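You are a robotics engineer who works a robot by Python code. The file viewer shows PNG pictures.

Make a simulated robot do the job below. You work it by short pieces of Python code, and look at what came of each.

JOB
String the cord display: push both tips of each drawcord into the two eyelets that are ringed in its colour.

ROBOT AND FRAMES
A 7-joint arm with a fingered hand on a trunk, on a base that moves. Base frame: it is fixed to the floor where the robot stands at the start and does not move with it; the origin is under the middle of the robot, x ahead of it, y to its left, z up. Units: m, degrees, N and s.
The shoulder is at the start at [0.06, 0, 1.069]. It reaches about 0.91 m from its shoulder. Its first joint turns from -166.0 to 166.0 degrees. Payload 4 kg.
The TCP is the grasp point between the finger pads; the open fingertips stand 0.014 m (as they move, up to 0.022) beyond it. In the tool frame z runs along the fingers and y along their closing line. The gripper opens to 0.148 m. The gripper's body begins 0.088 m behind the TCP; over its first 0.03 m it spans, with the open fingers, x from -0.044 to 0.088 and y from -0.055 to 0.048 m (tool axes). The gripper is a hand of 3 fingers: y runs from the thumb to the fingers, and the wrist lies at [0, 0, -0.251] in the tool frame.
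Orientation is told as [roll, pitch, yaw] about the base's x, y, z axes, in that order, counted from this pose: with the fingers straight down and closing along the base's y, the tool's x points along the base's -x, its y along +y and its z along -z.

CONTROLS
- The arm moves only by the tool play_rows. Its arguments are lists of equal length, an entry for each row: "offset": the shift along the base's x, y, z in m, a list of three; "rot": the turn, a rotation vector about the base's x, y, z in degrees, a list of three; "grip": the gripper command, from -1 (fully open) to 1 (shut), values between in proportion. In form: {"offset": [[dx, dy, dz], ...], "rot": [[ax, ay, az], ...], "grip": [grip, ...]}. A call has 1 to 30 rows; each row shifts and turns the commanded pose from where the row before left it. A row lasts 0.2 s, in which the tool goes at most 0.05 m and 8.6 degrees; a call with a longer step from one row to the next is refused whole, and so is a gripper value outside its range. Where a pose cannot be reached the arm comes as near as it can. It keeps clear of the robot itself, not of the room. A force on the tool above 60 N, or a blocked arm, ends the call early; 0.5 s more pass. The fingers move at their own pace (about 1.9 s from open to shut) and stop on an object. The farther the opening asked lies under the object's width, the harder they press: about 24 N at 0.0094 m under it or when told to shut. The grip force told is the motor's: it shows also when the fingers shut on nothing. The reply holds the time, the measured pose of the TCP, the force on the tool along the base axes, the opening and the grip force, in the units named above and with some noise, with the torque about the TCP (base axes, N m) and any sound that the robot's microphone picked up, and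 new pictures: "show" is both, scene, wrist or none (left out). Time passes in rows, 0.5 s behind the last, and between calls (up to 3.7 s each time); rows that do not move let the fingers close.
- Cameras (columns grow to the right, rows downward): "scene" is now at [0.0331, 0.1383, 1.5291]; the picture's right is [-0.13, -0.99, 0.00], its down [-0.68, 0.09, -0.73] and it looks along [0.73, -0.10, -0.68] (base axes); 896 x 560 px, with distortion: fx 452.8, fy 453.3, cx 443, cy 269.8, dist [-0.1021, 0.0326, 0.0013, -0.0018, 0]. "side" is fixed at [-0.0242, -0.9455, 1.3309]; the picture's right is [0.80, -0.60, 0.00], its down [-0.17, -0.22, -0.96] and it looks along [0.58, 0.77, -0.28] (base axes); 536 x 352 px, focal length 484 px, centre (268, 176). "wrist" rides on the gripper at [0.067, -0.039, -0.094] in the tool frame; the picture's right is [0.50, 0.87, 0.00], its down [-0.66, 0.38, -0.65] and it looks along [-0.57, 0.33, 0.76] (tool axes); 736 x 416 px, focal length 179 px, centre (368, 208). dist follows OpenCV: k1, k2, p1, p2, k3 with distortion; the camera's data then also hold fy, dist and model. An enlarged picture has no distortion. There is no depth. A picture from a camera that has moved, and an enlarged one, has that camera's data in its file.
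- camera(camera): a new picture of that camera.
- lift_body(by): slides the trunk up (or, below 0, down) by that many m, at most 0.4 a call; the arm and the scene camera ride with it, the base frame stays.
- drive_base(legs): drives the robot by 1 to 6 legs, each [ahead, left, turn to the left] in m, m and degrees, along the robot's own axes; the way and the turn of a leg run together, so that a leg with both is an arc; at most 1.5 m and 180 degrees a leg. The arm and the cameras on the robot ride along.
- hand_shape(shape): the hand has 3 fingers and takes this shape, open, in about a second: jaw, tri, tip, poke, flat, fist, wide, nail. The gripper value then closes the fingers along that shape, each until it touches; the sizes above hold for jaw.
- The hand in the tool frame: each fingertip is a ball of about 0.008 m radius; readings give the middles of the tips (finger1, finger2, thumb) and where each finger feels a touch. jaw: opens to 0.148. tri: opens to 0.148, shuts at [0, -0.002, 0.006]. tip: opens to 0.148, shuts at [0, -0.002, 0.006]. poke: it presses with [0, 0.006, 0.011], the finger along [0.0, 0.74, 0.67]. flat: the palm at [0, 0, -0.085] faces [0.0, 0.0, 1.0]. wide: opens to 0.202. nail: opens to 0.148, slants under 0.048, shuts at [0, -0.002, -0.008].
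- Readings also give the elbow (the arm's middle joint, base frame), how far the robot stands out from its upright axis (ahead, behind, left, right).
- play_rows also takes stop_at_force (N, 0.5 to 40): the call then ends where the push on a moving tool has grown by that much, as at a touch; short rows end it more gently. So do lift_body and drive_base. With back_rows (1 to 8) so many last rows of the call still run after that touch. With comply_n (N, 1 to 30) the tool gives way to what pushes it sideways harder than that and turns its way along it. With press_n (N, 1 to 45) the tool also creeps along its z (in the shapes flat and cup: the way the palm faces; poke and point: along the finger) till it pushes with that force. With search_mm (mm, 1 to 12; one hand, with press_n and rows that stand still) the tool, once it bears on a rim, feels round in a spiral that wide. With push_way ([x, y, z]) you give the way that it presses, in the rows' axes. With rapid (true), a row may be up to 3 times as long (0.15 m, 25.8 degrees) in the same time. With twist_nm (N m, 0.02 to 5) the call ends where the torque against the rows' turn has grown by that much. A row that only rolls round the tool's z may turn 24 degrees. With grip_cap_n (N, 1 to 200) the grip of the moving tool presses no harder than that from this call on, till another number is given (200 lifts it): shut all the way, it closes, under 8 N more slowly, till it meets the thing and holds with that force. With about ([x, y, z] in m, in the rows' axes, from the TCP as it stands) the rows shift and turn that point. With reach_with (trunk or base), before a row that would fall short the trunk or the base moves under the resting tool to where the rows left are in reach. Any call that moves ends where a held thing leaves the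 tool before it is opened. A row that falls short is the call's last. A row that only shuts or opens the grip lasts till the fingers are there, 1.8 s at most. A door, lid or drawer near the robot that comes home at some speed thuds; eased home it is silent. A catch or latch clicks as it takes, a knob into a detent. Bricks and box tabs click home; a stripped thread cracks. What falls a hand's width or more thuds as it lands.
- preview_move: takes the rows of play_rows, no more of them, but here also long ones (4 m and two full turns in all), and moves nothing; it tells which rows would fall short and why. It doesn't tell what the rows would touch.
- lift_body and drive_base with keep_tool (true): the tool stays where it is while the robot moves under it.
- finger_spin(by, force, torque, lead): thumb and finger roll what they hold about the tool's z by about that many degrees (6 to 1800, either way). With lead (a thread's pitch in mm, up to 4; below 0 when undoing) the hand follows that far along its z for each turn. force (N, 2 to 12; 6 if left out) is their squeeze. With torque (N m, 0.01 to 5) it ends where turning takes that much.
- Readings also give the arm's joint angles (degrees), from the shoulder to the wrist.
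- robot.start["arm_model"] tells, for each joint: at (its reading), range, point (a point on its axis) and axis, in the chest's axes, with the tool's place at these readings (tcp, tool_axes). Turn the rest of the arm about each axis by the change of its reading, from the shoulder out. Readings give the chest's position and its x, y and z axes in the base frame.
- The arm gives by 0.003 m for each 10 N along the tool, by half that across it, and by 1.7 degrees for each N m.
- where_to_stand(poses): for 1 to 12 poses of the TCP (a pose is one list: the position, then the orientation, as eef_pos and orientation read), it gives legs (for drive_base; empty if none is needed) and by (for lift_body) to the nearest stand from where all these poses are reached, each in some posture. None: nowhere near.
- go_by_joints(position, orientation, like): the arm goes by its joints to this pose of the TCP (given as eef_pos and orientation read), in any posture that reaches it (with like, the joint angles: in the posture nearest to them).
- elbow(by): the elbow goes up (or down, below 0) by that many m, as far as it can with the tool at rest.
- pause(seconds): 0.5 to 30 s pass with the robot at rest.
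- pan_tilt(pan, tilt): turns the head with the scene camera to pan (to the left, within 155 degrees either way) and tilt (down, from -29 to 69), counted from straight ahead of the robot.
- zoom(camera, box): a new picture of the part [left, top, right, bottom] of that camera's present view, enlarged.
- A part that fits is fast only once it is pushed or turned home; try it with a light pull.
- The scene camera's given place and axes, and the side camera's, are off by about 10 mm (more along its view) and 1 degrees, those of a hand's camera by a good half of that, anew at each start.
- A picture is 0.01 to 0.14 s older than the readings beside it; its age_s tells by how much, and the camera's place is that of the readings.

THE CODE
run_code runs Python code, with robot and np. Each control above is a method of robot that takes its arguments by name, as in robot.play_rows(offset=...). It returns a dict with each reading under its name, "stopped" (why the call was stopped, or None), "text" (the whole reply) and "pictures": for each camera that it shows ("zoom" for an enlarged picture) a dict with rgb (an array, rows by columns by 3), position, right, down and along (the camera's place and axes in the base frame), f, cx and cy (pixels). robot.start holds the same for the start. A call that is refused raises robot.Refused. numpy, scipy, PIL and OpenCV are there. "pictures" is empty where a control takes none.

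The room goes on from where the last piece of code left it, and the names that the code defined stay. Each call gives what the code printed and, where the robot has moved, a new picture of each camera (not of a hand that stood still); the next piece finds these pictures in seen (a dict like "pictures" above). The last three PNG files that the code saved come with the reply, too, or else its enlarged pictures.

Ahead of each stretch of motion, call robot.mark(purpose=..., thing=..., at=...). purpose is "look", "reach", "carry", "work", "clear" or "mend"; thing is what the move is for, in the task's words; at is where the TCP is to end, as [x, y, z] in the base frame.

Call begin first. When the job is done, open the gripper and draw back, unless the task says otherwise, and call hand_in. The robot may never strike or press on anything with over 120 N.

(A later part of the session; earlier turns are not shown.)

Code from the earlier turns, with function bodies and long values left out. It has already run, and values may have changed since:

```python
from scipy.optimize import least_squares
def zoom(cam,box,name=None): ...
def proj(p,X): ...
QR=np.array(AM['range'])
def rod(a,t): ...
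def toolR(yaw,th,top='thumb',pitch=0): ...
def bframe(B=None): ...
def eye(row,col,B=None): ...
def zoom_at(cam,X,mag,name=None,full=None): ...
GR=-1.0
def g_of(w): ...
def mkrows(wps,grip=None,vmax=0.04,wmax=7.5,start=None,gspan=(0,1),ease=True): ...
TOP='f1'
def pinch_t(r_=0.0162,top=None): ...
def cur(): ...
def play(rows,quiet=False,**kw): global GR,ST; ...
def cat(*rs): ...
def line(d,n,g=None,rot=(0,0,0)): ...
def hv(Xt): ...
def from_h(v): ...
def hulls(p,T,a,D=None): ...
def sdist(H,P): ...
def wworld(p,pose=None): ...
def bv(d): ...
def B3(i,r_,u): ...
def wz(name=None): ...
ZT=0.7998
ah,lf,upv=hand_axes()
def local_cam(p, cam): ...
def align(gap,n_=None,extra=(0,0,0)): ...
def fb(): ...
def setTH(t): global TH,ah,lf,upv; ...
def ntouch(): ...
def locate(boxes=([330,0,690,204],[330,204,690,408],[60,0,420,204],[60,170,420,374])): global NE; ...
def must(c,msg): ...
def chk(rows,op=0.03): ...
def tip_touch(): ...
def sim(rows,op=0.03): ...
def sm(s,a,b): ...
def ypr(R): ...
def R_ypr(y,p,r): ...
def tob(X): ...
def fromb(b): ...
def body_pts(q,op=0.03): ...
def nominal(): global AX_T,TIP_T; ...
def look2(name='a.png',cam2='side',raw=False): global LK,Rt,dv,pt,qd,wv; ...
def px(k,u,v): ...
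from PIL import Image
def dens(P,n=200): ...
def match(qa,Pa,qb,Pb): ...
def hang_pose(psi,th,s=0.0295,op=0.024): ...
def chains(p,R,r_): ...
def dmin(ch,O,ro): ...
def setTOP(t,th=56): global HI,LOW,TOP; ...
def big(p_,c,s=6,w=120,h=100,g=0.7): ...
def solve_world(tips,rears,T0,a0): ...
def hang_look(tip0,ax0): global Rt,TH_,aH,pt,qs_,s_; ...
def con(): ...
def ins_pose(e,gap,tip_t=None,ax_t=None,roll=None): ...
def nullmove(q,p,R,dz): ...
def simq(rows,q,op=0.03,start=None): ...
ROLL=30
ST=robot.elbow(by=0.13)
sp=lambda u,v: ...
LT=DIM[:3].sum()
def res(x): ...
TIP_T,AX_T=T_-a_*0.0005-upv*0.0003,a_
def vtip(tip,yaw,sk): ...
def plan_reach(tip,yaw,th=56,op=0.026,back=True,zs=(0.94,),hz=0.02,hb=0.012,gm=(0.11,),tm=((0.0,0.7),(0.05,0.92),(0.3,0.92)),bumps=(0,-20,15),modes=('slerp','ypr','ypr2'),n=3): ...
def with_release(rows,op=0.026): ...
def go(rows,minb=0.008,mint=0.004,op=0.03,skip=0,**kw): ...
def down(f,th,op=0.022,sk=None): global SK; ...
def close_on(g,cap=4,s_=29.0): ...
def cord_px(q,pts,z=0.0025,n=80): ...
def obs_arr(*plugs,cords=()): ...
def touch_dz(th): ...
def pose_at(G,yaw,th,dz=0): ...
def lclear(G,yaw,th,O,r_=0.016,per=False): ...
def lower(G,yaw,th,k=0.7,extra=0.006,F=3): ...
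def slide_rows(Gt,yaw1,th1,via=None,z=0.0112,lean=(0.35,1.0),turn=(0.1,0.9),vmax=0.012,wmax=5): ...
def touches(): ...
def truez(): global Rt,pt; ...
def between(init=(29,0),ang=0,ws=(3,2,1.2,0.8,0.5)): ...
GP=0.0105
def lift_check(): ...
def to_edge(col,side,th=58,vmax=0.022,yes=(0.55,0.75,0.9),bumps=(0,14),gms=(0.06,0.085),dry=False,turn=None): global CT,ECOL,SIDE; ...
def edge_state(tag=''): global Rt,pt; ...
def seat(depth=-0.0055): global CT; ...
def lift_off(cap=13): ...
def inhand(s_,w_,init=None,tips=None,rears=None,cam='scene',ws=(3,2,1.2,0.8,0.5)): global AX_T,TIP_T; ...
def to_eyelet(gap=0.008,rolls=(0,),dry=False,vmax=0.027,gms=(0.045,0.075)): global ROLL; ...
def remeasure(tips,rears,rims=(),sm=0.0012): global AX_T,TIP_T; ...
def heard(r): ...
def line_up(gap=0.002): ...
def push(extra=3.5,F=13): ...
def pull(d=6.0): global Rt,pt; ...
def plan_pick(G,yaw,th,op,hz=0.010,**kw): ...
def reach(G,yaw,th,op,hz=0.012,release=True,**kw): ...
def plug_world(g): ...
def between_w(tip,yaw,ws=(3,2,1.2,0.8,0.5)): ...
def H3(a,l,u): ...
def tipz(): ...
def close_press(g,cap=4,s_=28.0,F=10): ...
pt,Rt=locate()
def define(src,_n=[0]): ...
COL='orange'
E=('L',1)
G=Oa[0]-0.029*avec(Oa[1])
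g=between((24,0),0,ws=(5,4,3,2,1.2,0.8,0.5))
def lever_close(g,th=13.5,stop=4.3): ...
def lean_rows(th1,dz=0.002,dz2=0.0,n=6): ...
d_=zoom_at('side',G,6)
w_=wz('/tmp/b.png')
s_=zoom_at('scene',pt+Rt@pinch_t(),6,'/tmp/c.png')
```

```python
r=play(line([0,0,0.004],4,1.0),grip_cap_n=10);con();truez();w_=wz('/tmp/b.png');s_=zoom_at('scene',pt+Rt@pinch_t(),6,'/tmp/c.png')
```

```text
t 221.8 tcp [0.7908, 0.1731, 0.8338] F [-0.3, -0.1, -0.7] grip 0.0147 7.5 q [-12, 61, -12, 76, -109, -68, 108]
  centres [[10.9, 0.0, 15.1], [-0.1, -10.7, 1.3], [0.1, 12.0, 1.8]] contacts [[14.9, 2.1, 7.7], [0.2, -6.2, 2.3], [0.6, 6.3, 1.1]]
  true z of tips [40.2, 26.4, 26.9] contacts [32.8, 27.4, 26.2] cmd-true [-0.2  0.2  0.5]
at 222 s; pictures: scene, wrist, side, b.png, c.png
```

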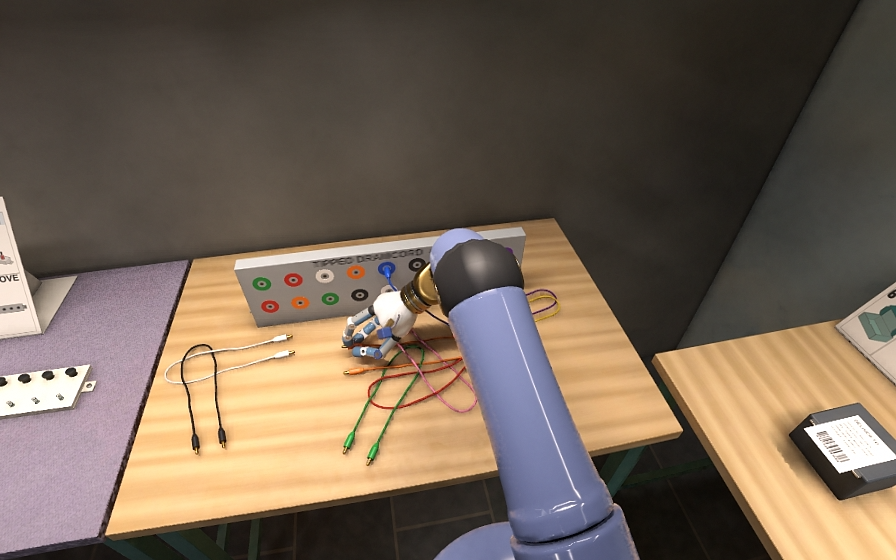

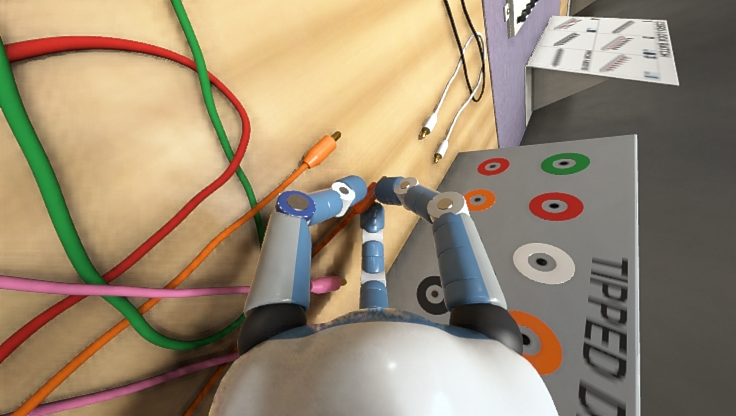

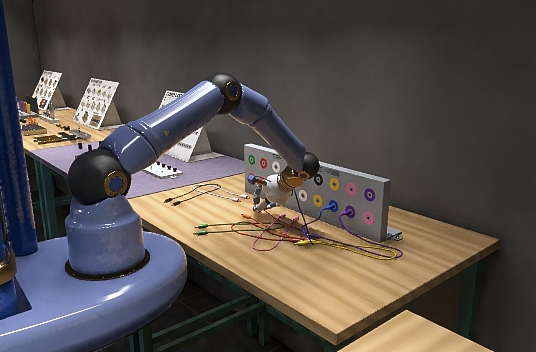

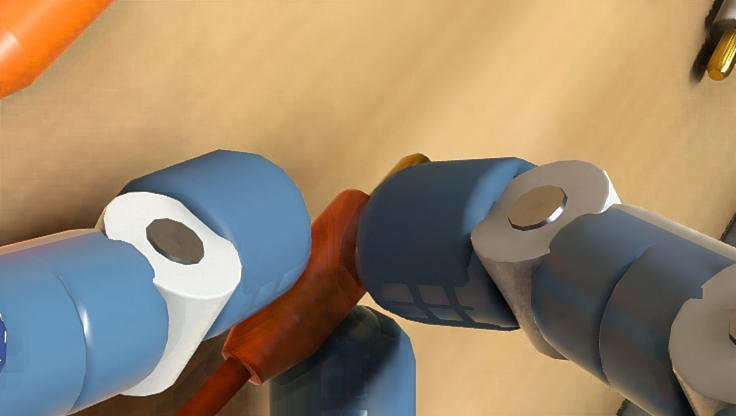

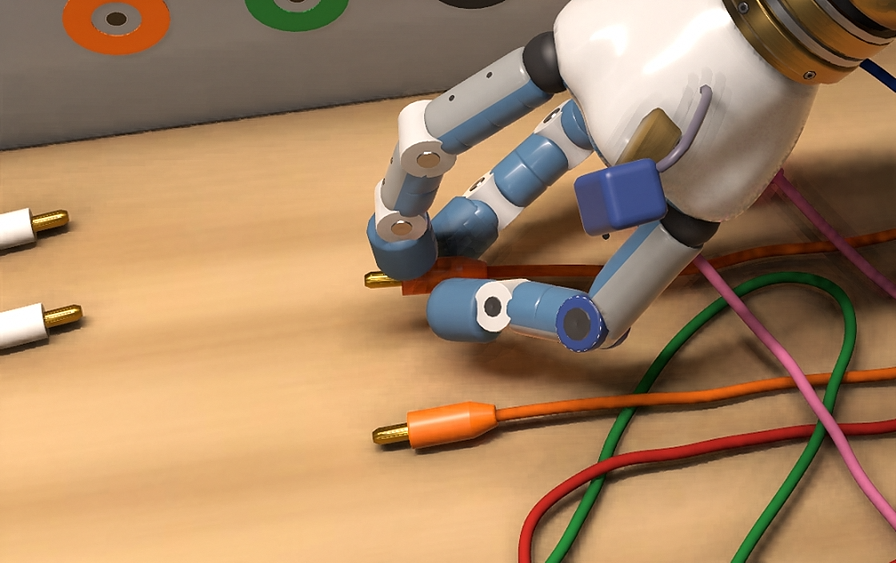

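```python
f=inhand(s_,w_,init=(TIP_T,AX_T),ws=(1.5,0.8,0.5))
def to_eyelet(gap=0.008,rolls=(0,),dry=False,vmax=0.027,gms=(0.045,0.075),turn=None,zb=0.0):
    global ROLL
    p,R=cur();b0=tob(p+R@TIP_T);e0=ypr(R);C=[];low=b0[2]<ZT+0.06
    for roll in rolls:
      pi_,Ri=ins_pose(E,gap,roll=roll);b1=tob(pi_+Ri@TIP_T);e1=ypr(Ri);e1[0]=e0[0]+((e1[0]-e0[0]+180)%360-180)
      if turn is not None and np.sign(e1[0]-e0[0])!=turn:e1[0]+=360*turn
      for ys,ye in((0.05,0.6),(0.05,0.9),(0.25,0.9)):
       for ps,pe_ in((0,0.5),(0.4,0.95)):
        for gm in gms:
            w=[]
            for s in(0.1,0.22,0.36,0.5,0.64,0.77,0.89):
                g=b0[0]+(gm-b0[0])*(sm(s,-0.1,0.35) if b0[0]<gm else sm(s,0,0.8));g+=(b1[0]-g)*sm(s,0.62,1.03)
                Rw=R_ypr(e0[0]+(e1[0]-e0[0])*sm(s,ys-0.05,ye),e0[1]+(e1[1]-e0[1])*sm(s,ps,pe_),e0[2]+(e1[2]-e0[2])*sm(s,0.05,0.75))
                z=b0[2]+(b1[2]-b0[2])*(sm(s,-0.15,0.6) if low else sm(s,0.1,0.85))+zb*np.sin(np.pi*min(1,s/0.85))
                w.append((fromb([g,b0[1]+(b1[1]-b0[1])*sm(s,0,0.8),z])-Rw@TIP_T,Rw))
            rows=mkrows(w+[(pi_,Ri)],vmax=vmax,wmax=7.5);o,Q=sim(rows,0.012);mg=np.minimum(Q-QR[:,0],QR[:,1]-Q).min();q6=np.abs(Q[2:,5]).min();q=Q[-1]
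            sc=min(q6,25)+min(mg,20)+min(o[:,0].min()-0.003,0.008)*2500+min(o[2:,1].min()-0.006,0)*2500-50*(not o[:,2].all())-0.5*len(o)-np.abs(np.diff(Q,axis=0)).max()*0.2-20*(q[5]>0)-0.3*max(0,abs(q[2])-40)
            C.append((sc,rows,(roll,ys,ye,ps,gm)))
    best=max(C,key=lambda c:c[0]);ROLL=best[2][0];print('  plan',round(best[0],1),best[2])
    if dry:chk(best[1],0.012);return best[1]
    robot.mark(purpose='carry',thing=COL+' drawcord tip',at=ins_pose(E,gap)[0].tolist())
    go(best[1],minb=0.002,op=0.012);con();must(ntouch()>=2,'lost')
rows=to_eyelet(0.009,dry=True);o,Q=sim(rows,0.012);print(Q[::2].round().astype(int))
```

```text
in hand [array([28.8, -1. ,  3.2]), array([-0.1, -0.2,  1.4])] off z 43.7 140 109 contacts [0.4 0.5 1. ]
  plan 10.9 (0, 0.05, 0.6, 0, 0.045)
  rows 15 clear board 0.010 table 0.022 ik True min|q6| 4 end [-62, 60, -39, 83, 9, 8, 98]
[[ -12   61  -12   76 -109  -68  108]
 [ -14   54  -12   88 -101  -58  108]
 [ -17   48  -10  100  -87  -45  106]
 [ -21   44   -7  107  -68  -33  101]
 [ -31   42  -11  110  -41  -25   93]
 [ -47   44  -21  109  -16  -17   91]
 [ -63   51  -36  100    4   -4   95]
 [ -63   59  -39   85    9    7   98]]
at 222 s; pictures: a.png
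```

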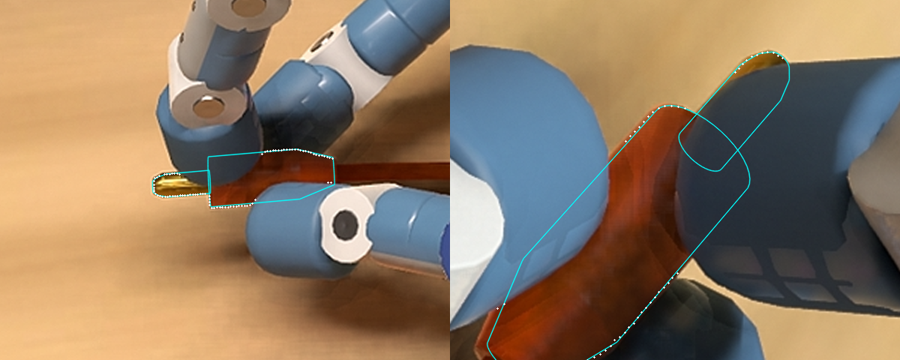

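```python
for roll in(-60,-45,-30,45):
    print(roll);rows=to_eyelet(0.009,rolls=(roll,),dry=True,gms=(0.06,))
Image.new('RGB',(8,8)).save('/tmp/a.png')
```

```text
-60
  plan 51.7 (-60, 0.05, 0.9, 0.4, 0.06)
  rows 16 clear board 0.010 table 0.023 ik True min|q6| 47 end [-19, 57, 4, 98, -27, -47, 135]
-45
  plan 52.1 (-45, 0.05, 0.9, 0.4, 0.06)
  rows 15 clear board 0.010 table 0.025 ik True min|q6| 34 end [-28, 52, -3, 98, -22, -34, 129]
-30
  plan 47.4 (-30, 0.25, 0.9, 0, 0.06)
  rows 15 clear board 0.010 table 0.027 ik True min|q6| 20 end [-40, 51, -15, 95, -18, -20, 126]
45
  plan -4.1 (45, 0.05, 0.6, 0.4, 0.06)
  rows 17 clear board 0.010 table 0.022 ik True min|q6| 6 end [-72, 98, -90, 49, 40, 56, 79]
at 222 s; pictures: a.png
```

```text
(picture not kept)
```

```python
to_eyelet(0.009,rolls=(-45,),gms=(0.06,));look2('/tmp/a.png','scene')
```

```text
plan 52.1 (-45, 0.05, 0.9, 0.4, 0.06)
  rows 15 clear board 0.010 table 0.025 ik True min|q6| 34 end [-28, 52, -3, 98, -22, -34, 129]
t 225.5 tcp [0.8572, 0.2778, 0.8644] F [0.1, -0.3, 0.1] grip 0.0142 6.3 q [-27, 53, -2, 97, -21, -34, 127]
  centres [[10.9, 0.0, 15.1], [2.1, -12.1, 3.7], [0.9, 11.2, 2.0]] contacts [[14.9, -1.8, 8.4], [1.1, -6.3, 4.0], [0.9, 5.7, 2.8]]
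hole - tip [ 6.  -1.2 -0.2] axis [1.     0.0004 0.0043] cmd-true [-3.  -1.2 -0.1]
at 225 s; pictures: scene, wrist, side, a.png
```

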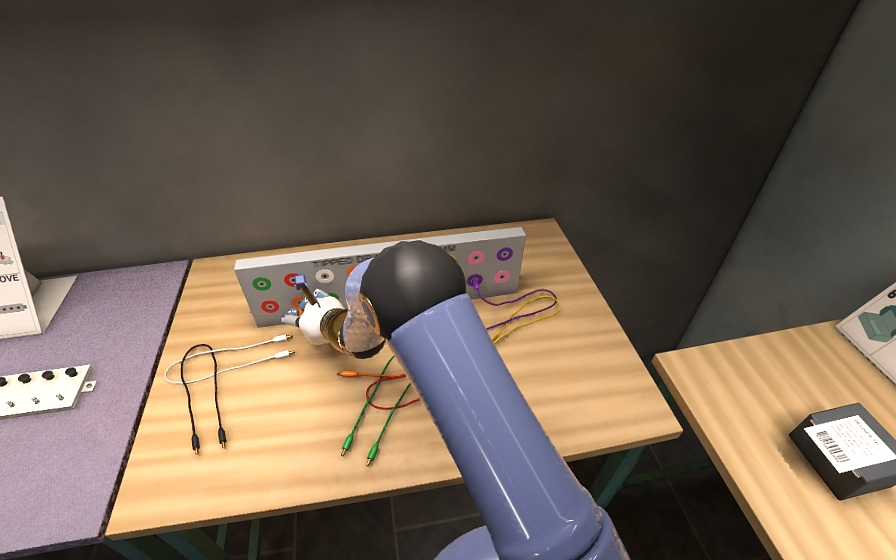

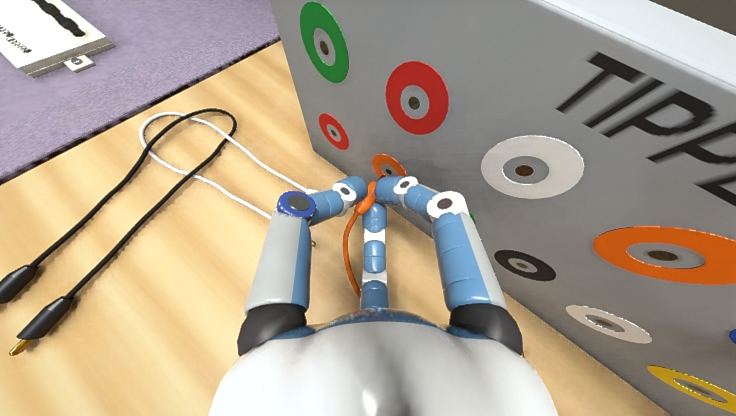

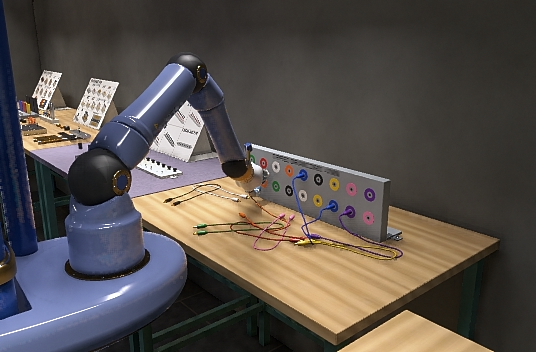

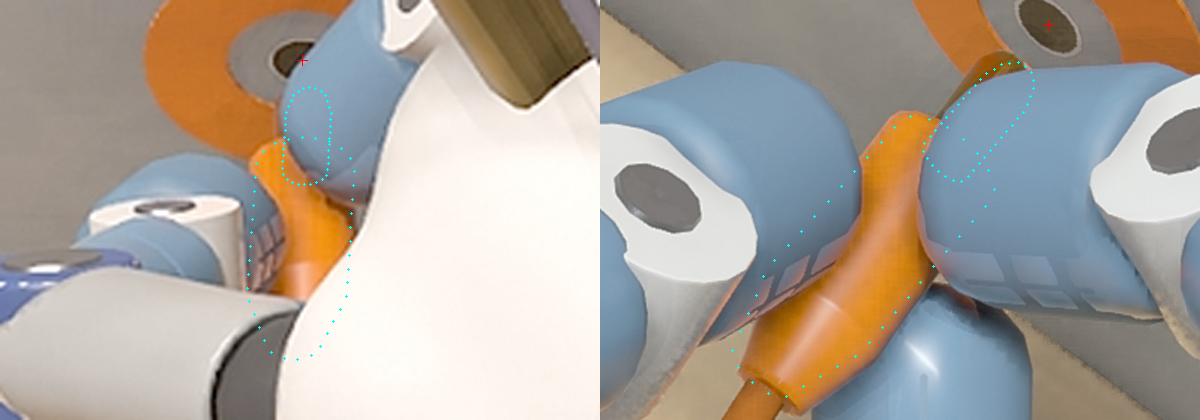

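```python
def solve2(tips=(),rears=(),rims=(),sc=0.0009):
    global TIP_T,AX_T
    C=touches();T0,a0=TIP_T.copy(),AX_T.copy();tips=[px(*t) for t in tips];rears=[px(*t) for t in rears];rims=[px(*t) for t in rims]
    def un(x):a=np.array([x[3],x[4],1.]);return x[:3]/1000,a/np.linalg.norm(a)
    def res(x):
        T,a=un(x);o=[(np.linalg.norm(np.cross(c-T,a))-0.0057)/sc for c in C]+[(T-T0)@lf/0.002,(a-a0)@lf/0.05,(T-T0)@a0/0.003,(T-T0)@upv/0.006]
        for X,obs in((T,tips),(T-a*LT,rears)):
            for q,uv in obs:o+=list((proj(q,X)[0]-uv)/q['f']*np.linalg.norm(X-q['position'])/(0.0003 if np.linalg.norm(q['position'])<0.3 else 0.0006))
        for q,uv in rims:o+=[sdist(hulls(q,T,a)[0],np.array([uv],float))[0][0]/q['f']*np.linalg.norm(T-q['position'])/0.0005]
        return np.array(o)
    s=least_squares(res,np.r_[T0*1000,a0[:2]/a0[2]]);TIP_T,AX_T=un(s.x);sd=np.sqrt(np.diag(np.linalg.inv(s.jac.T@s.jac)))
    print('  in hand',[hv(TIP_T-AX_T*s_) for s_ in(0,0.029)],'off z %.1f'%np.degrees(np.arccos(AX_T[2])),'sd',sd[:3].round(1),'res',np.abs(s.fun).max().round(1))
    print('  hole-tip',bv(eye(*E)-pt-Rt@TIP_T),'axis',bv(Rt@AX_T)/1000)
solve2([(1,1014,55)],[(1,765,393)],[(0,251,158),(0,353,235),(0,275,139)])
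line_up=None
def line_up(gap=0.002,cam2='side'):
    robot.mark(purpose='work',thing='%s drawcord tip into its eyelet'%COL,at=ins_pose(E,-0.0125)[0].tolist())
    play(align(gap));con();look2('/tmp/a.png',cam2)
Image.new('RGB',(8,8)).save('/tmp/a.png')
```

```text
in hand [array([27.9,  1.6,  4.4]), array([-0.9, -0.3,  2.3])] off z 44.3 sd [0.5 0.3 0.7] res 1.9
  hole-tip [ 6.9 -0.2 -2.9] axis [ 0.9952 -0.0606  0.077 ]
at 225 s; pictures: a.png
```

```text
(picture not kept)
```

```python
look2('/tmp/a.png','side')
```

```text
hole - tip [ 6.9 -0.2 -2.9] axis [ 0.9952 -0.0606  0.0769] cmd-true [-3.  -1.2 -0.1]
at 225 s; pictures: a.png
```

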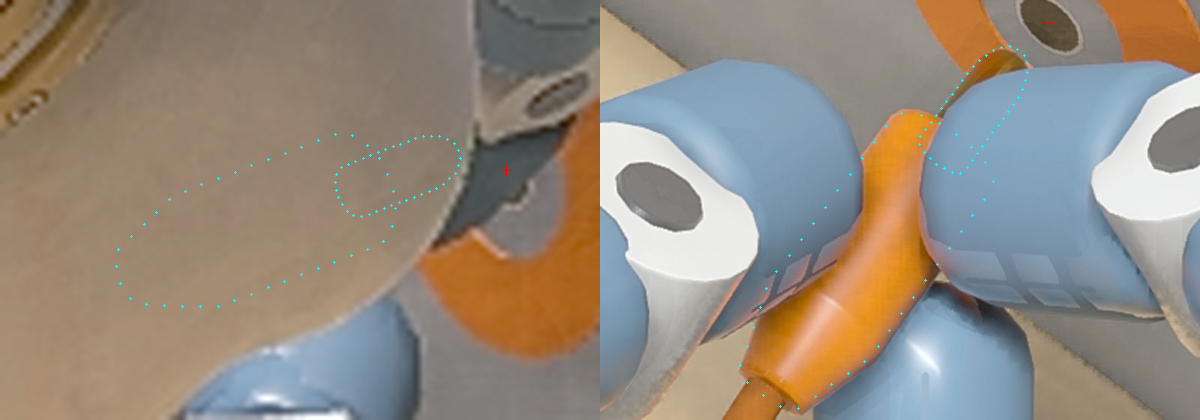

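```python
look2('/tmp/a.png','scene')
def solve3(tips,rears,rims=(),pri=()):
    global TIP_T,AX_T
    T0,a0=TIP_T.copy(),AX_T.copy();tips=[px(*t) for t in tips];rears=[px(*t) for t in rears];rims=[px(*t) for t in rims]
    def un(x):a=np.array([x[3],x[4],1.]);return x[:3]/1000,a/np.linalg.norm(a)
    def res(x):
        T,a=un(x);o=[(T-T0)@a0/0.004]
        for xa,k,v,sg in pri:
            P=T-a*((T-pinch_t())@ah-xa/1000)/(a@ah)-pinch_t();o.append((P@(lf,upv)[k]*1000-v)/sg)
        for X,obs in((T,tips),(T-a*LT,rears)):
            for q,uv in obs:o+=list((proj(q,X)[0]-uv)/q['f']*np.linalg.norm(X-q['position'])/(0.0003 if np.linalg.norm(q['position'])<0.3 else 0.0006))
        for q,uv in rims:o+=[sdist(hulls(q,T,a)[0],np.array([uv],float))[0][0]/q['f']*np.linalg.norm(T-q['position'])/0.0005]
        return np.array(o)
    s=least_squares(res,np.r_[T0*1000,a0[:2]/a0[2]]);TIP_T,AX_T=un(s.x);sd=np.sqrt(np.diag(np.linalg.inv(s.jac.T@s.jac)))
    print('  in hand',[hv(TIP_T-AX_T*s_) for s_ in(0,0.029)],'off z %.1f'%np.degrees(np.arccos(AX_T[2])),'sd',sd[:3].round(1),'res',s.fun.round(1))
    print('  hole-tip',bv(eye(*E)-pt-Rt@TIP_T),'axis',bv(Rt@AX_T)/1000)
o_=LK[1][1];print(LK[0][1],o_)
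solve3([(1,1013,55)],[(1,767,392)],pri=[(15,1,2.3,0.7),(0.5,1,2.5,0.7),(0.5,0,-0.4,0.5)])
line_up(0.0015,'scene')
```

```text
hole - tip [ 6.9 -0.2 -2.9] axis [ 0.9952 -0.0606  0.077 ] cmd-true [-3.  -1.2 -0.1]
(356, 233, 3) (112, 84, 1.5)
  in hand [array([28. ,  1.6,  4. ]), array([-0.9, -0.6,  1.9])] off z 44.2 sd [0.5 0.3 0.5] res [ 0.   1.1 -0.7 -0.1 -0.3  0.2  0.2 -0.3]
  hole-tip [ 6.9  0.2 -2.6] axis [ 0.9943 -0.0684  0.0817]
t 226.6 tcp [0.8618, 0.2791, 0.8653] F [-0.8, -0.4, 0.4] grip 0.0143 7.2 q [-28, 52, -2, 95, -19, -26, 129]
  centres [[10.9, 0.0, 15.1], [2.1, -12.1, 3.7], [0.9, 11.2, 2.0]] contacts [[15.1, -0.9, 8.7], [1.8, -6.0, 2.9], [1.3, 5.9, 1.9]]
hole - tip [ 3.3  0.2 -0.3] axis [ 1.     -0.0044  0.0024] cmd-true [-1.1 -1.  -0.2]
at 227 s; pictures: scene, wrist, side, a.png
```

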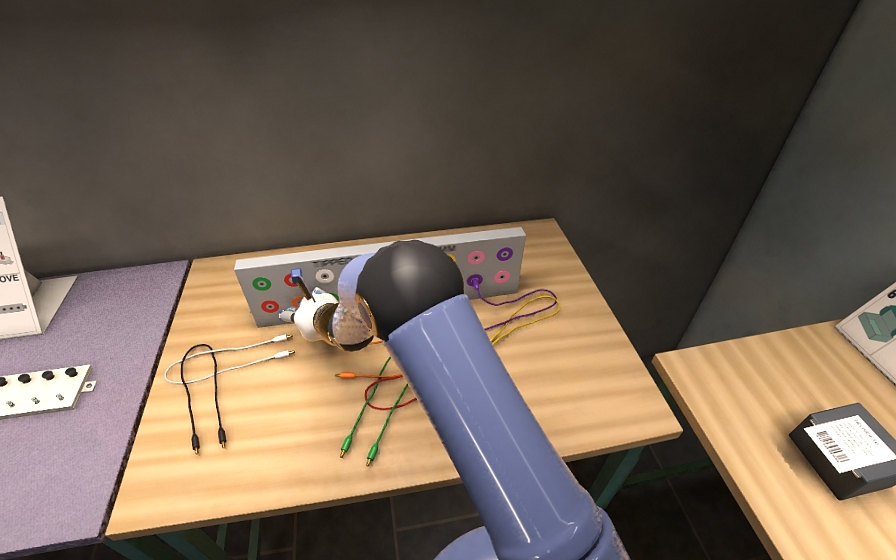

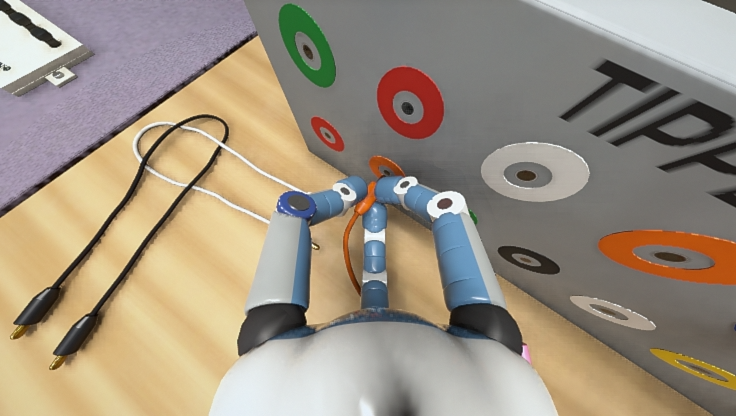

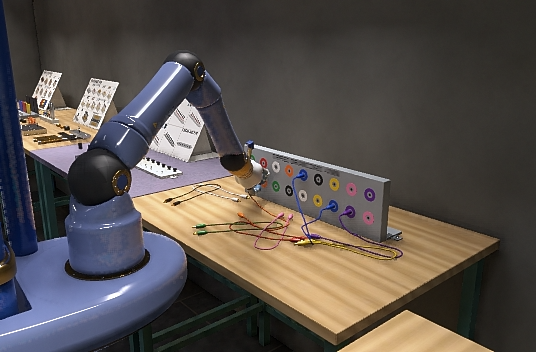

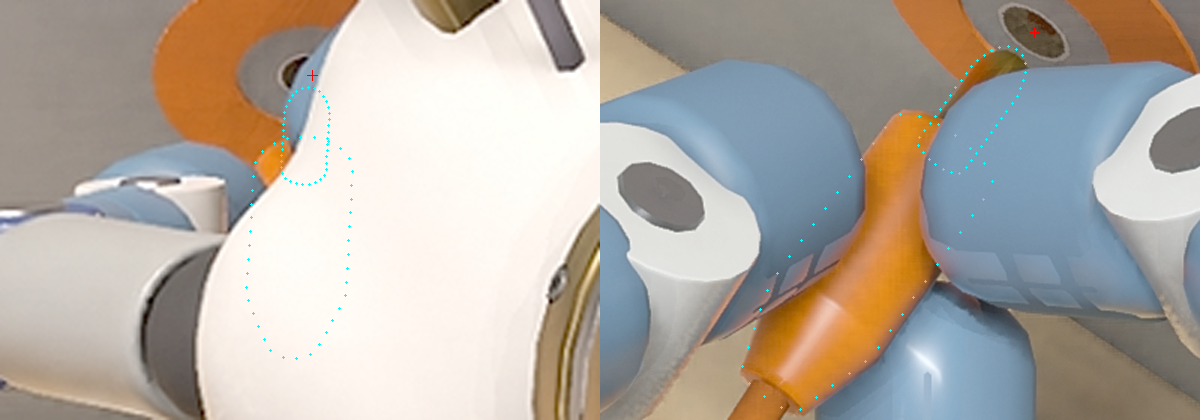

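```python
d=bv(eye(*E)-pt-Rt@TIP_T)
r=play(cat(line(B3(1,d[1],d[2]),1),line(B3(d[0]+5.5,0,0),4)),stop_at_force=6);con();print(fb());look2('/tmp/a.png','scene')
```

```text
t 228.1 tcp [0.8698, 0.2797, 0.865] F [-3.2, -0.1, 1.2] grip 0.0144 10.3 q [-27, 53, -1, 93, -20, -24, 130]
  centres [[10.9, 0.6, 14.8], [2.0, -11.5, 3.7], [0.9, 11.2, 2.0]] contacts [[13.8, -1.6, 8.5], [0.9, -5.8, 3.5], [1.1, 5.7, 2.7]]
[-3.2 -0.1  1.2]
hole - tip [-4.4  0.1 -1. ] axis [ 1.     -0.0051  0.0027] cmd-true [ 0.9 -1.  -1.3]
at 228 s; pictures: scene, wrist, side, a.png
```

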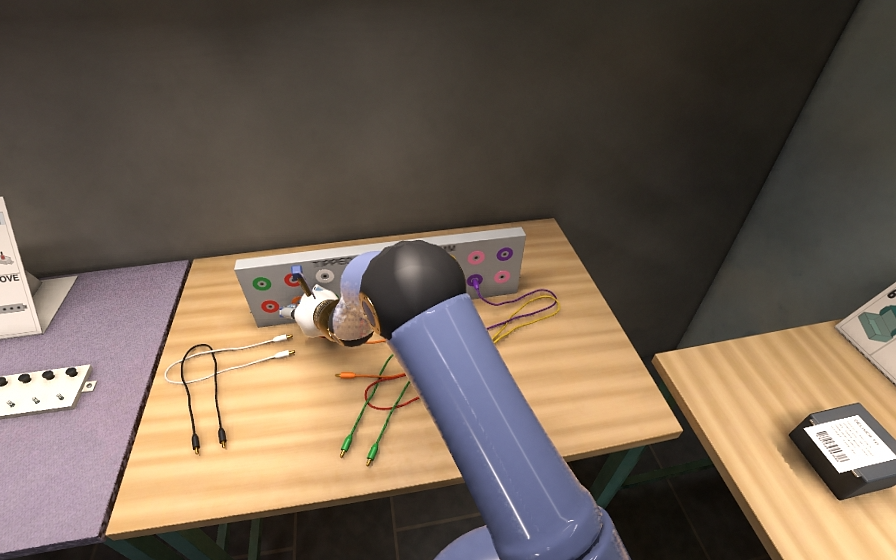

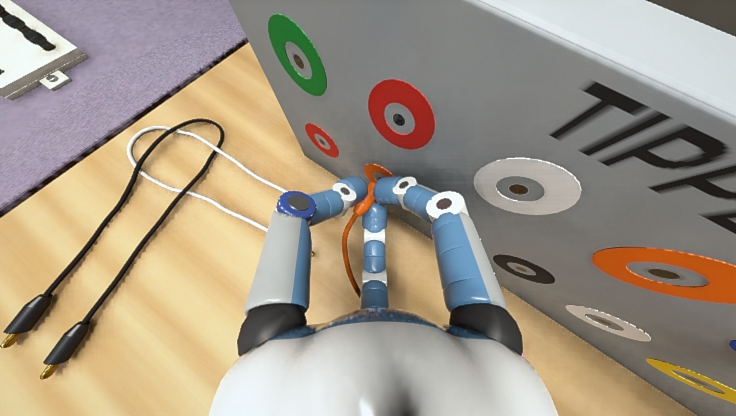

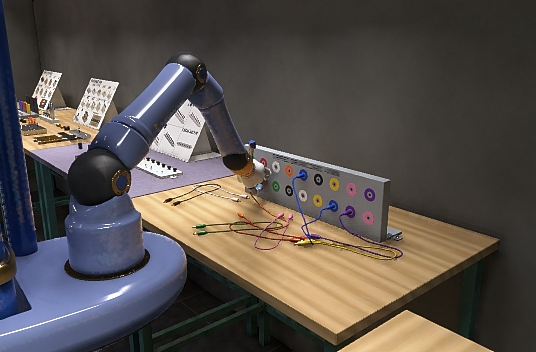

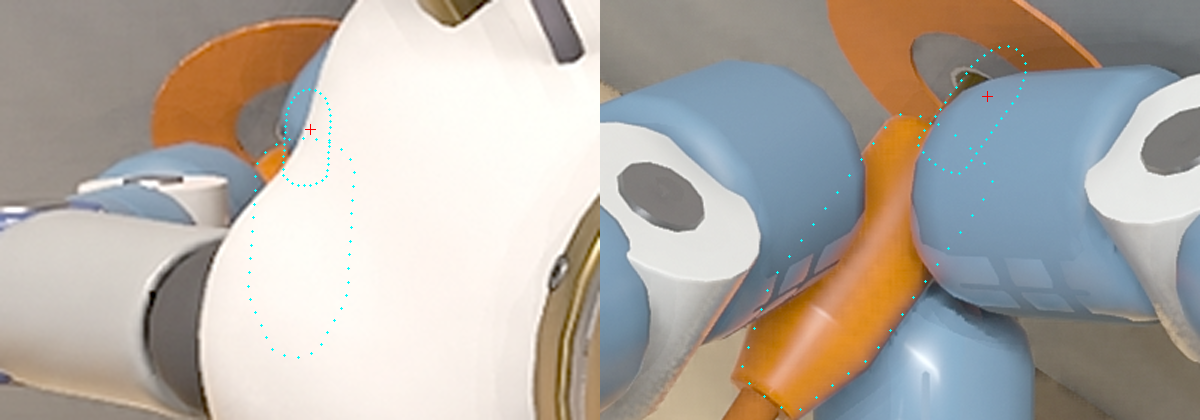

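```python
def swing_rows(deg,adv=2.0):
    global TIP_T,AX_T
    p,R=cur();c=TIP_T-AX_T*(((TIP_T-pinch_t())@ah-0.001)/(AX_T@ah))
    Q_=rod(lf,np.radians(deg));TIP_T=c+Q_@(TIP_T-c);AX_T=Q_@AX_T;w=[]
    for s in np.linspace(0,1,5)[1:]:
        Rw=R@rod(lf,-np.radians(deg*s));w.append((p+R@c+B3(adv*s,0,0)-Rw@c,Rw))
    print('  after swing: off z %.1f'%np.degrees(np.arccos(AX_T[2])));return mkrows(w,wmax=6)
rows=swing_rows(20);chk(rows,0.012);play(rows);con();print(fb());look2('/tmp/a.png','scene')
```

```text
after swing: off z 24.4
  rows 5 clear board -0.004 table 0.026 ik True min|q6| 27 end [-49, 60, -20, 95, 21, -39, 116]
t 229.5 tcp [0.8689, 0.2805, 0.8654] F [-4.7, -0.9, 0.6] grip 0.0113 10.3 q [-50, 60, -21, 96, 20, -39, 117]
  centres [[5.8, 0.6, 13.3], [3.1, -9.8, 5.3], [0.9, 11.2, 2.0]] contacts [[7.1, 0.5, 5.5], [2.7, -5.7, 3.7], [1.8, 5.5, 1.6]]
[-4.7  0.6  0.6]
hole - tip [-6.9 -0.2 -0.2] axis [ 1.     -0.0076 -0.0014] cmd-true [ 0.4 -1.3 -0.6]
at 230 s; pictures: scene, wrist, side, a.png
```

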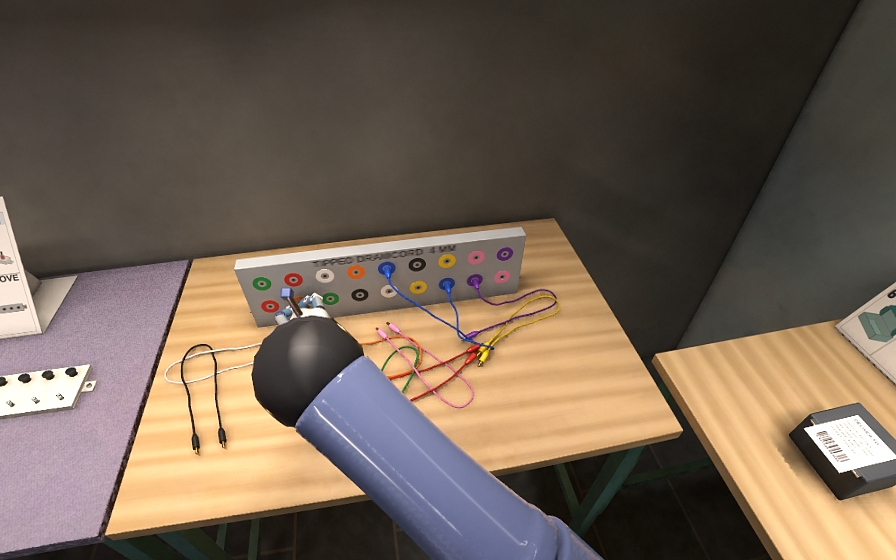

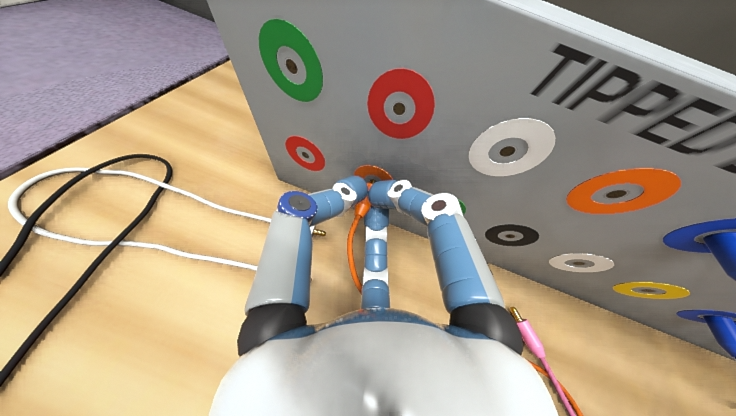

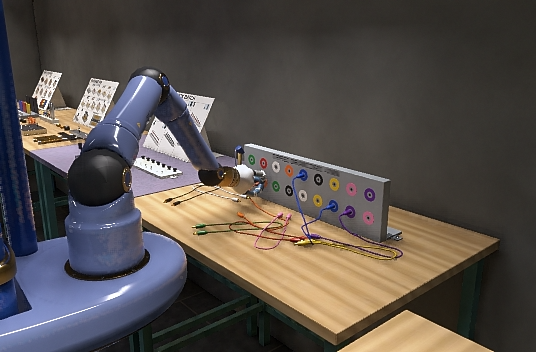

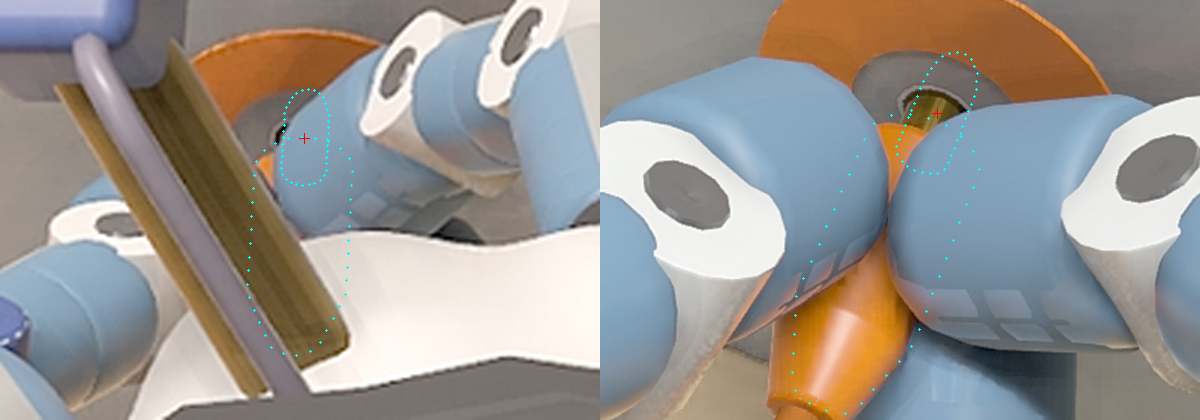

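```python
U_=Rt@upv;n_=bframe()[0];U_=U_-n_*(U_@n_);U_/=np.linalg.norm(U_)
TIP_T=TIP_T-upv*0.002
r=play(cat(line(0.002*U_+B3(1.5,0,0),1),line(B3(8.5,0,0),4)),stop_at_force=10);con();print(fb(),heard(r));look2('/tmp/a.png','side')
```

```text
t 231.0 tcp [0.8787, 0.2781, 0.8695] F [-6.3, -3.4, 5.3] grip 0.0068 0.0 q [-49, 60, -21, 94, 19, -38, 117]
  centres [[4.4, 0.5, 10.4], [4.1, -7.6, 7.4], [1.5, 8.8, 3.0]] contacts [[5.1, 6.1, 2.1]]
[-6.5  3.   5.3] []
hole - tip [-17.1  -0.5  -3.4] axis [ 1.     -0.004   0.0019] cmd-true [ 0.7 -1.5 -3.6]
at 231 s; pictures: scene, wrist, side, a.png
```

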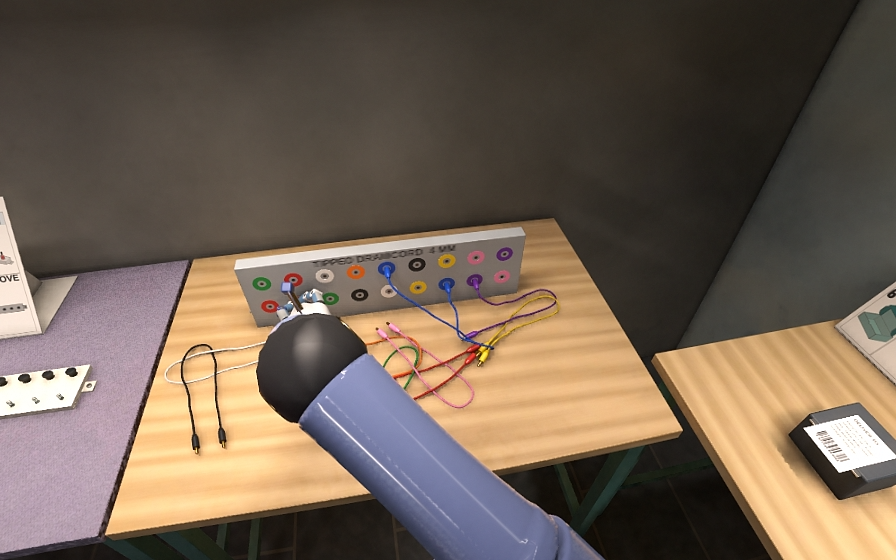

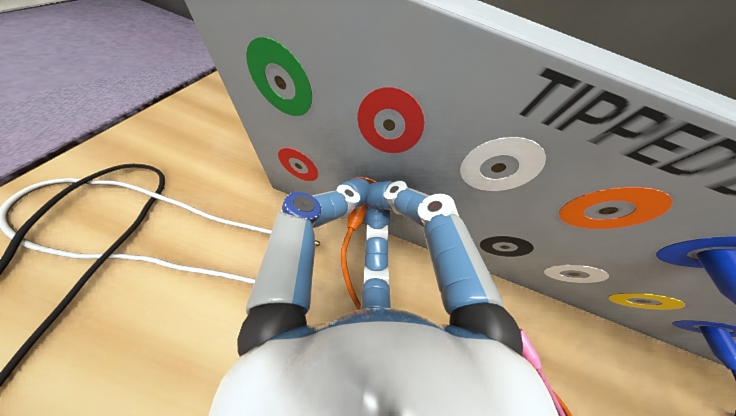

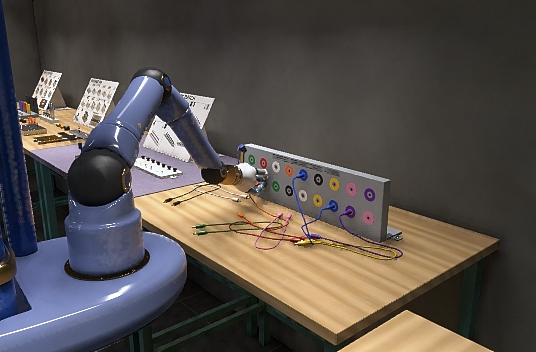

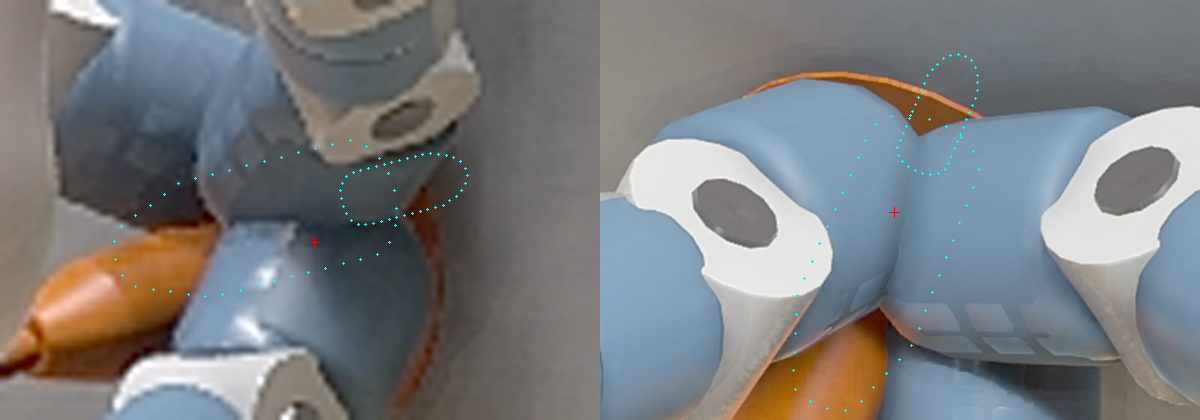

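```python
robot.mark(purpose='mend',thing='orange drawcord tip, part way in its eyelet',at=(cur()[0]+B3(-12,0,-3)).tolist())
r=play(cat(line(B3(-2,3,5),1,1.0),line(B3(-3,0,0),1,g_of(0.014)),line(B3(-5,0,0),2,g_of(0.024))),grip_cap_n=16);con();print(fb())
pt,Rt=locate();print('cmd-true',bv(cur()[0]-pt));w_=zoom('wrist',[305,165,428,235],'/tmp/b.png');d_=zoom_at('side',eye(*E)-0.015*bframe()[0],6);Image.fromarray(big(d_,(268,176),6,140,100)).save('/tmp/a.png')
```

```text
t 232.3 tcp [0.8705, 0.2762, 0.8716] F [0.1, -0.6, -0.3] grip 0.0249 0.0 q [-49, 58, -21, 96, 19, -39, 117]
  centres [[17.9, 0.0, 21.2], [-1.2, -17.4, -1.9], [-0.8, 16.3, -2.2]] contacts []
[ 0.1  0.6 -0.3]
cmd-true [-0.4 -0.7 -1.1]
origin 198 126 6
at 232 s; pictures: scene, wrist, side, b.png, a.png
```

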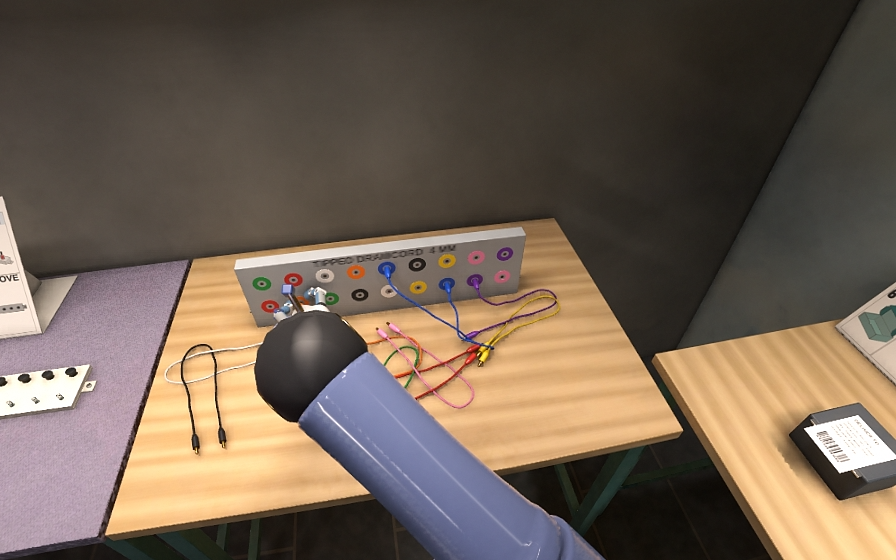

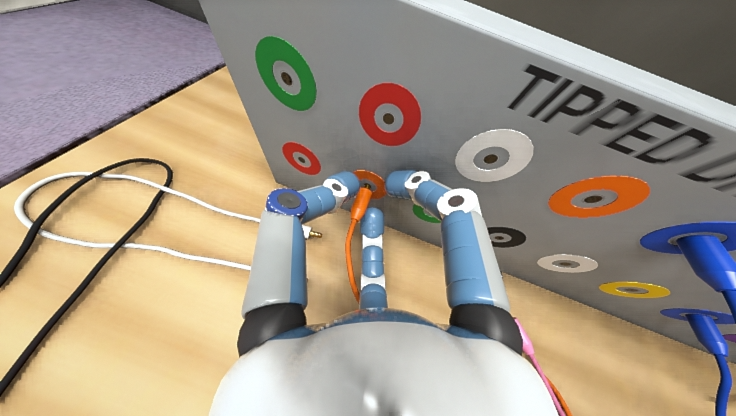

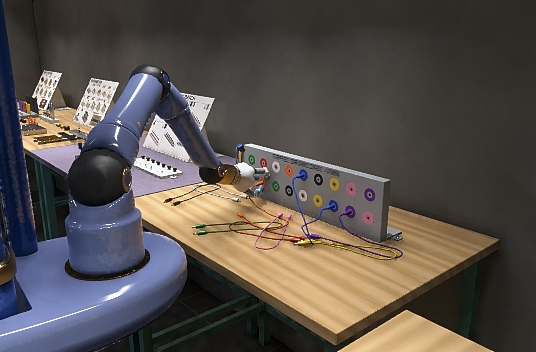

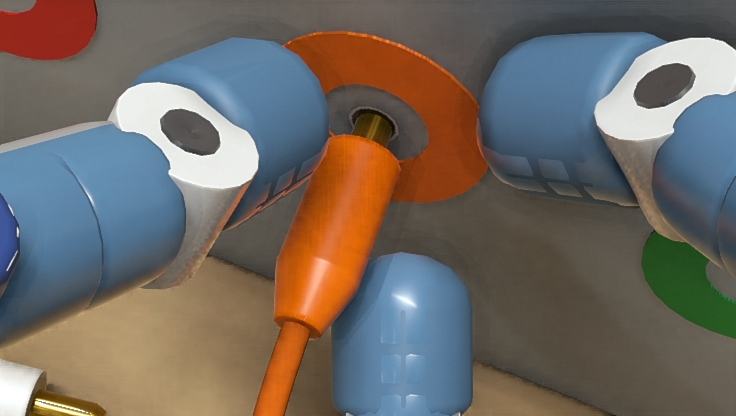

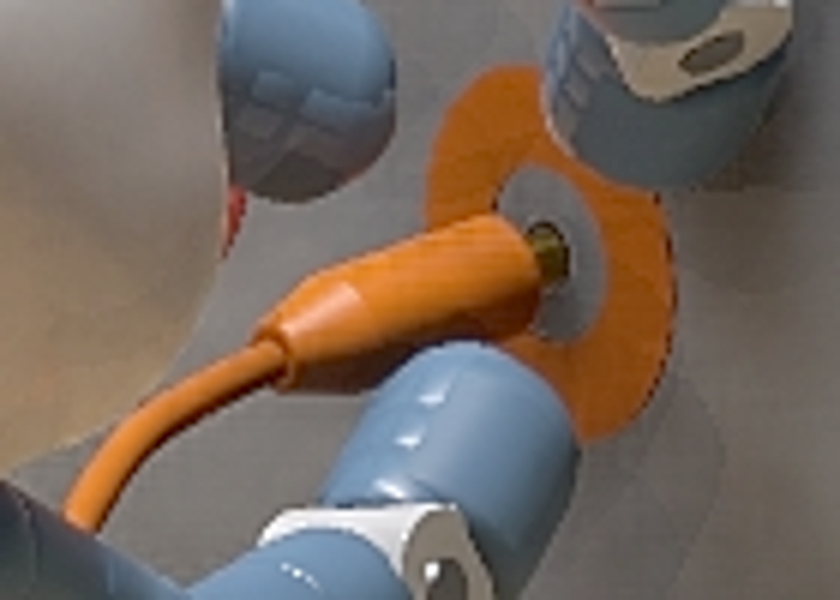

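```python
import inspect
print(ST['text'])
Image.fromarray(np.zeros((8,8,3),'uint8')).save('/tmp/a.png')
```

```text
t: 232.3
eef_pos: [0.8705, 0.2762, 0.8716]
orientation: [-40.7, 63.3, 154.5]
wrist_force: [0.1, -0.6, -0.3]
torque: [0.03, 0.0, 0.03]
grip_width: 0.0249
grip_force: 0.0
shape: jaw
fingertips: [[0.017, 0.0098, 0.0059], [-0.0176, 0.0099, 0.0061], [-0.0008, -0.0193, 0.0066]]
joint angles: [-49.0, 58.5, -20.6, 96.2, 19.1, -39.1, 116.8]
elbow: [0.4566, 0.1532, 1.2144]
joints allow a turn about the tool's z of: [170.0, -360.0]
trunk travel left (down, up): [-0.505, 0.085]
robot x, y, heading: [0.1915, -0.067, 0.8]
stands out: [0.71, 0.345, 0.391, 0.318]
chest position: [0.1888, -0.0695, 1.0692]
chest axes: [[1.0, 0.0099, -0.0001], [-0.0099, 1.0, -0.0002], [0.0001, 0.0002, 1.0]]
head pan, tilt: [-7.7, 42.9]
at 232 s; pictures: a.png
```

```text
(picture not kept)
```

```python
pt,Rt=locate()
s_=zoom_at('scene',np.array([0.8,0.12,0.82]),2.2,'/tmp/s.png')
w_=zoom('wrist',[305,165,428,235]);d_=zoom_at('side',eye(*E)-0.012*bframe()[0],6)
qd=local_cam(d_,'side');qw=wworld(w_,(pt,Rt))
Image.fromarray(w_['rgb']).save('/tmp/a.png');Image.fromarray(big(d_,proj(qd,eye(*E)-0.015*bframe()[0])[0],6,130,100)).save('/tmp/b.png')
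print(bv(eye(*E)-pt),ypr(Rt),[bv(pt+Rt@np.array(x)-eye(*E)) for x in ST['fingertips']],bv(Rt[:,2])/1000)
```

```text
origin 197 126 6
[ 21.8  -9.  -12.9] [-10.5566   8.2472 -45.1023] [array([-8.4, 20.6, 23.3]), array([-21.7,  13. ,  -7.8]), array([-18.8, -11. ,  15.6])] [ 0.909  -0.2422 -0.3391]
at 232 s; pictures: s.png, a.png, b.png
```

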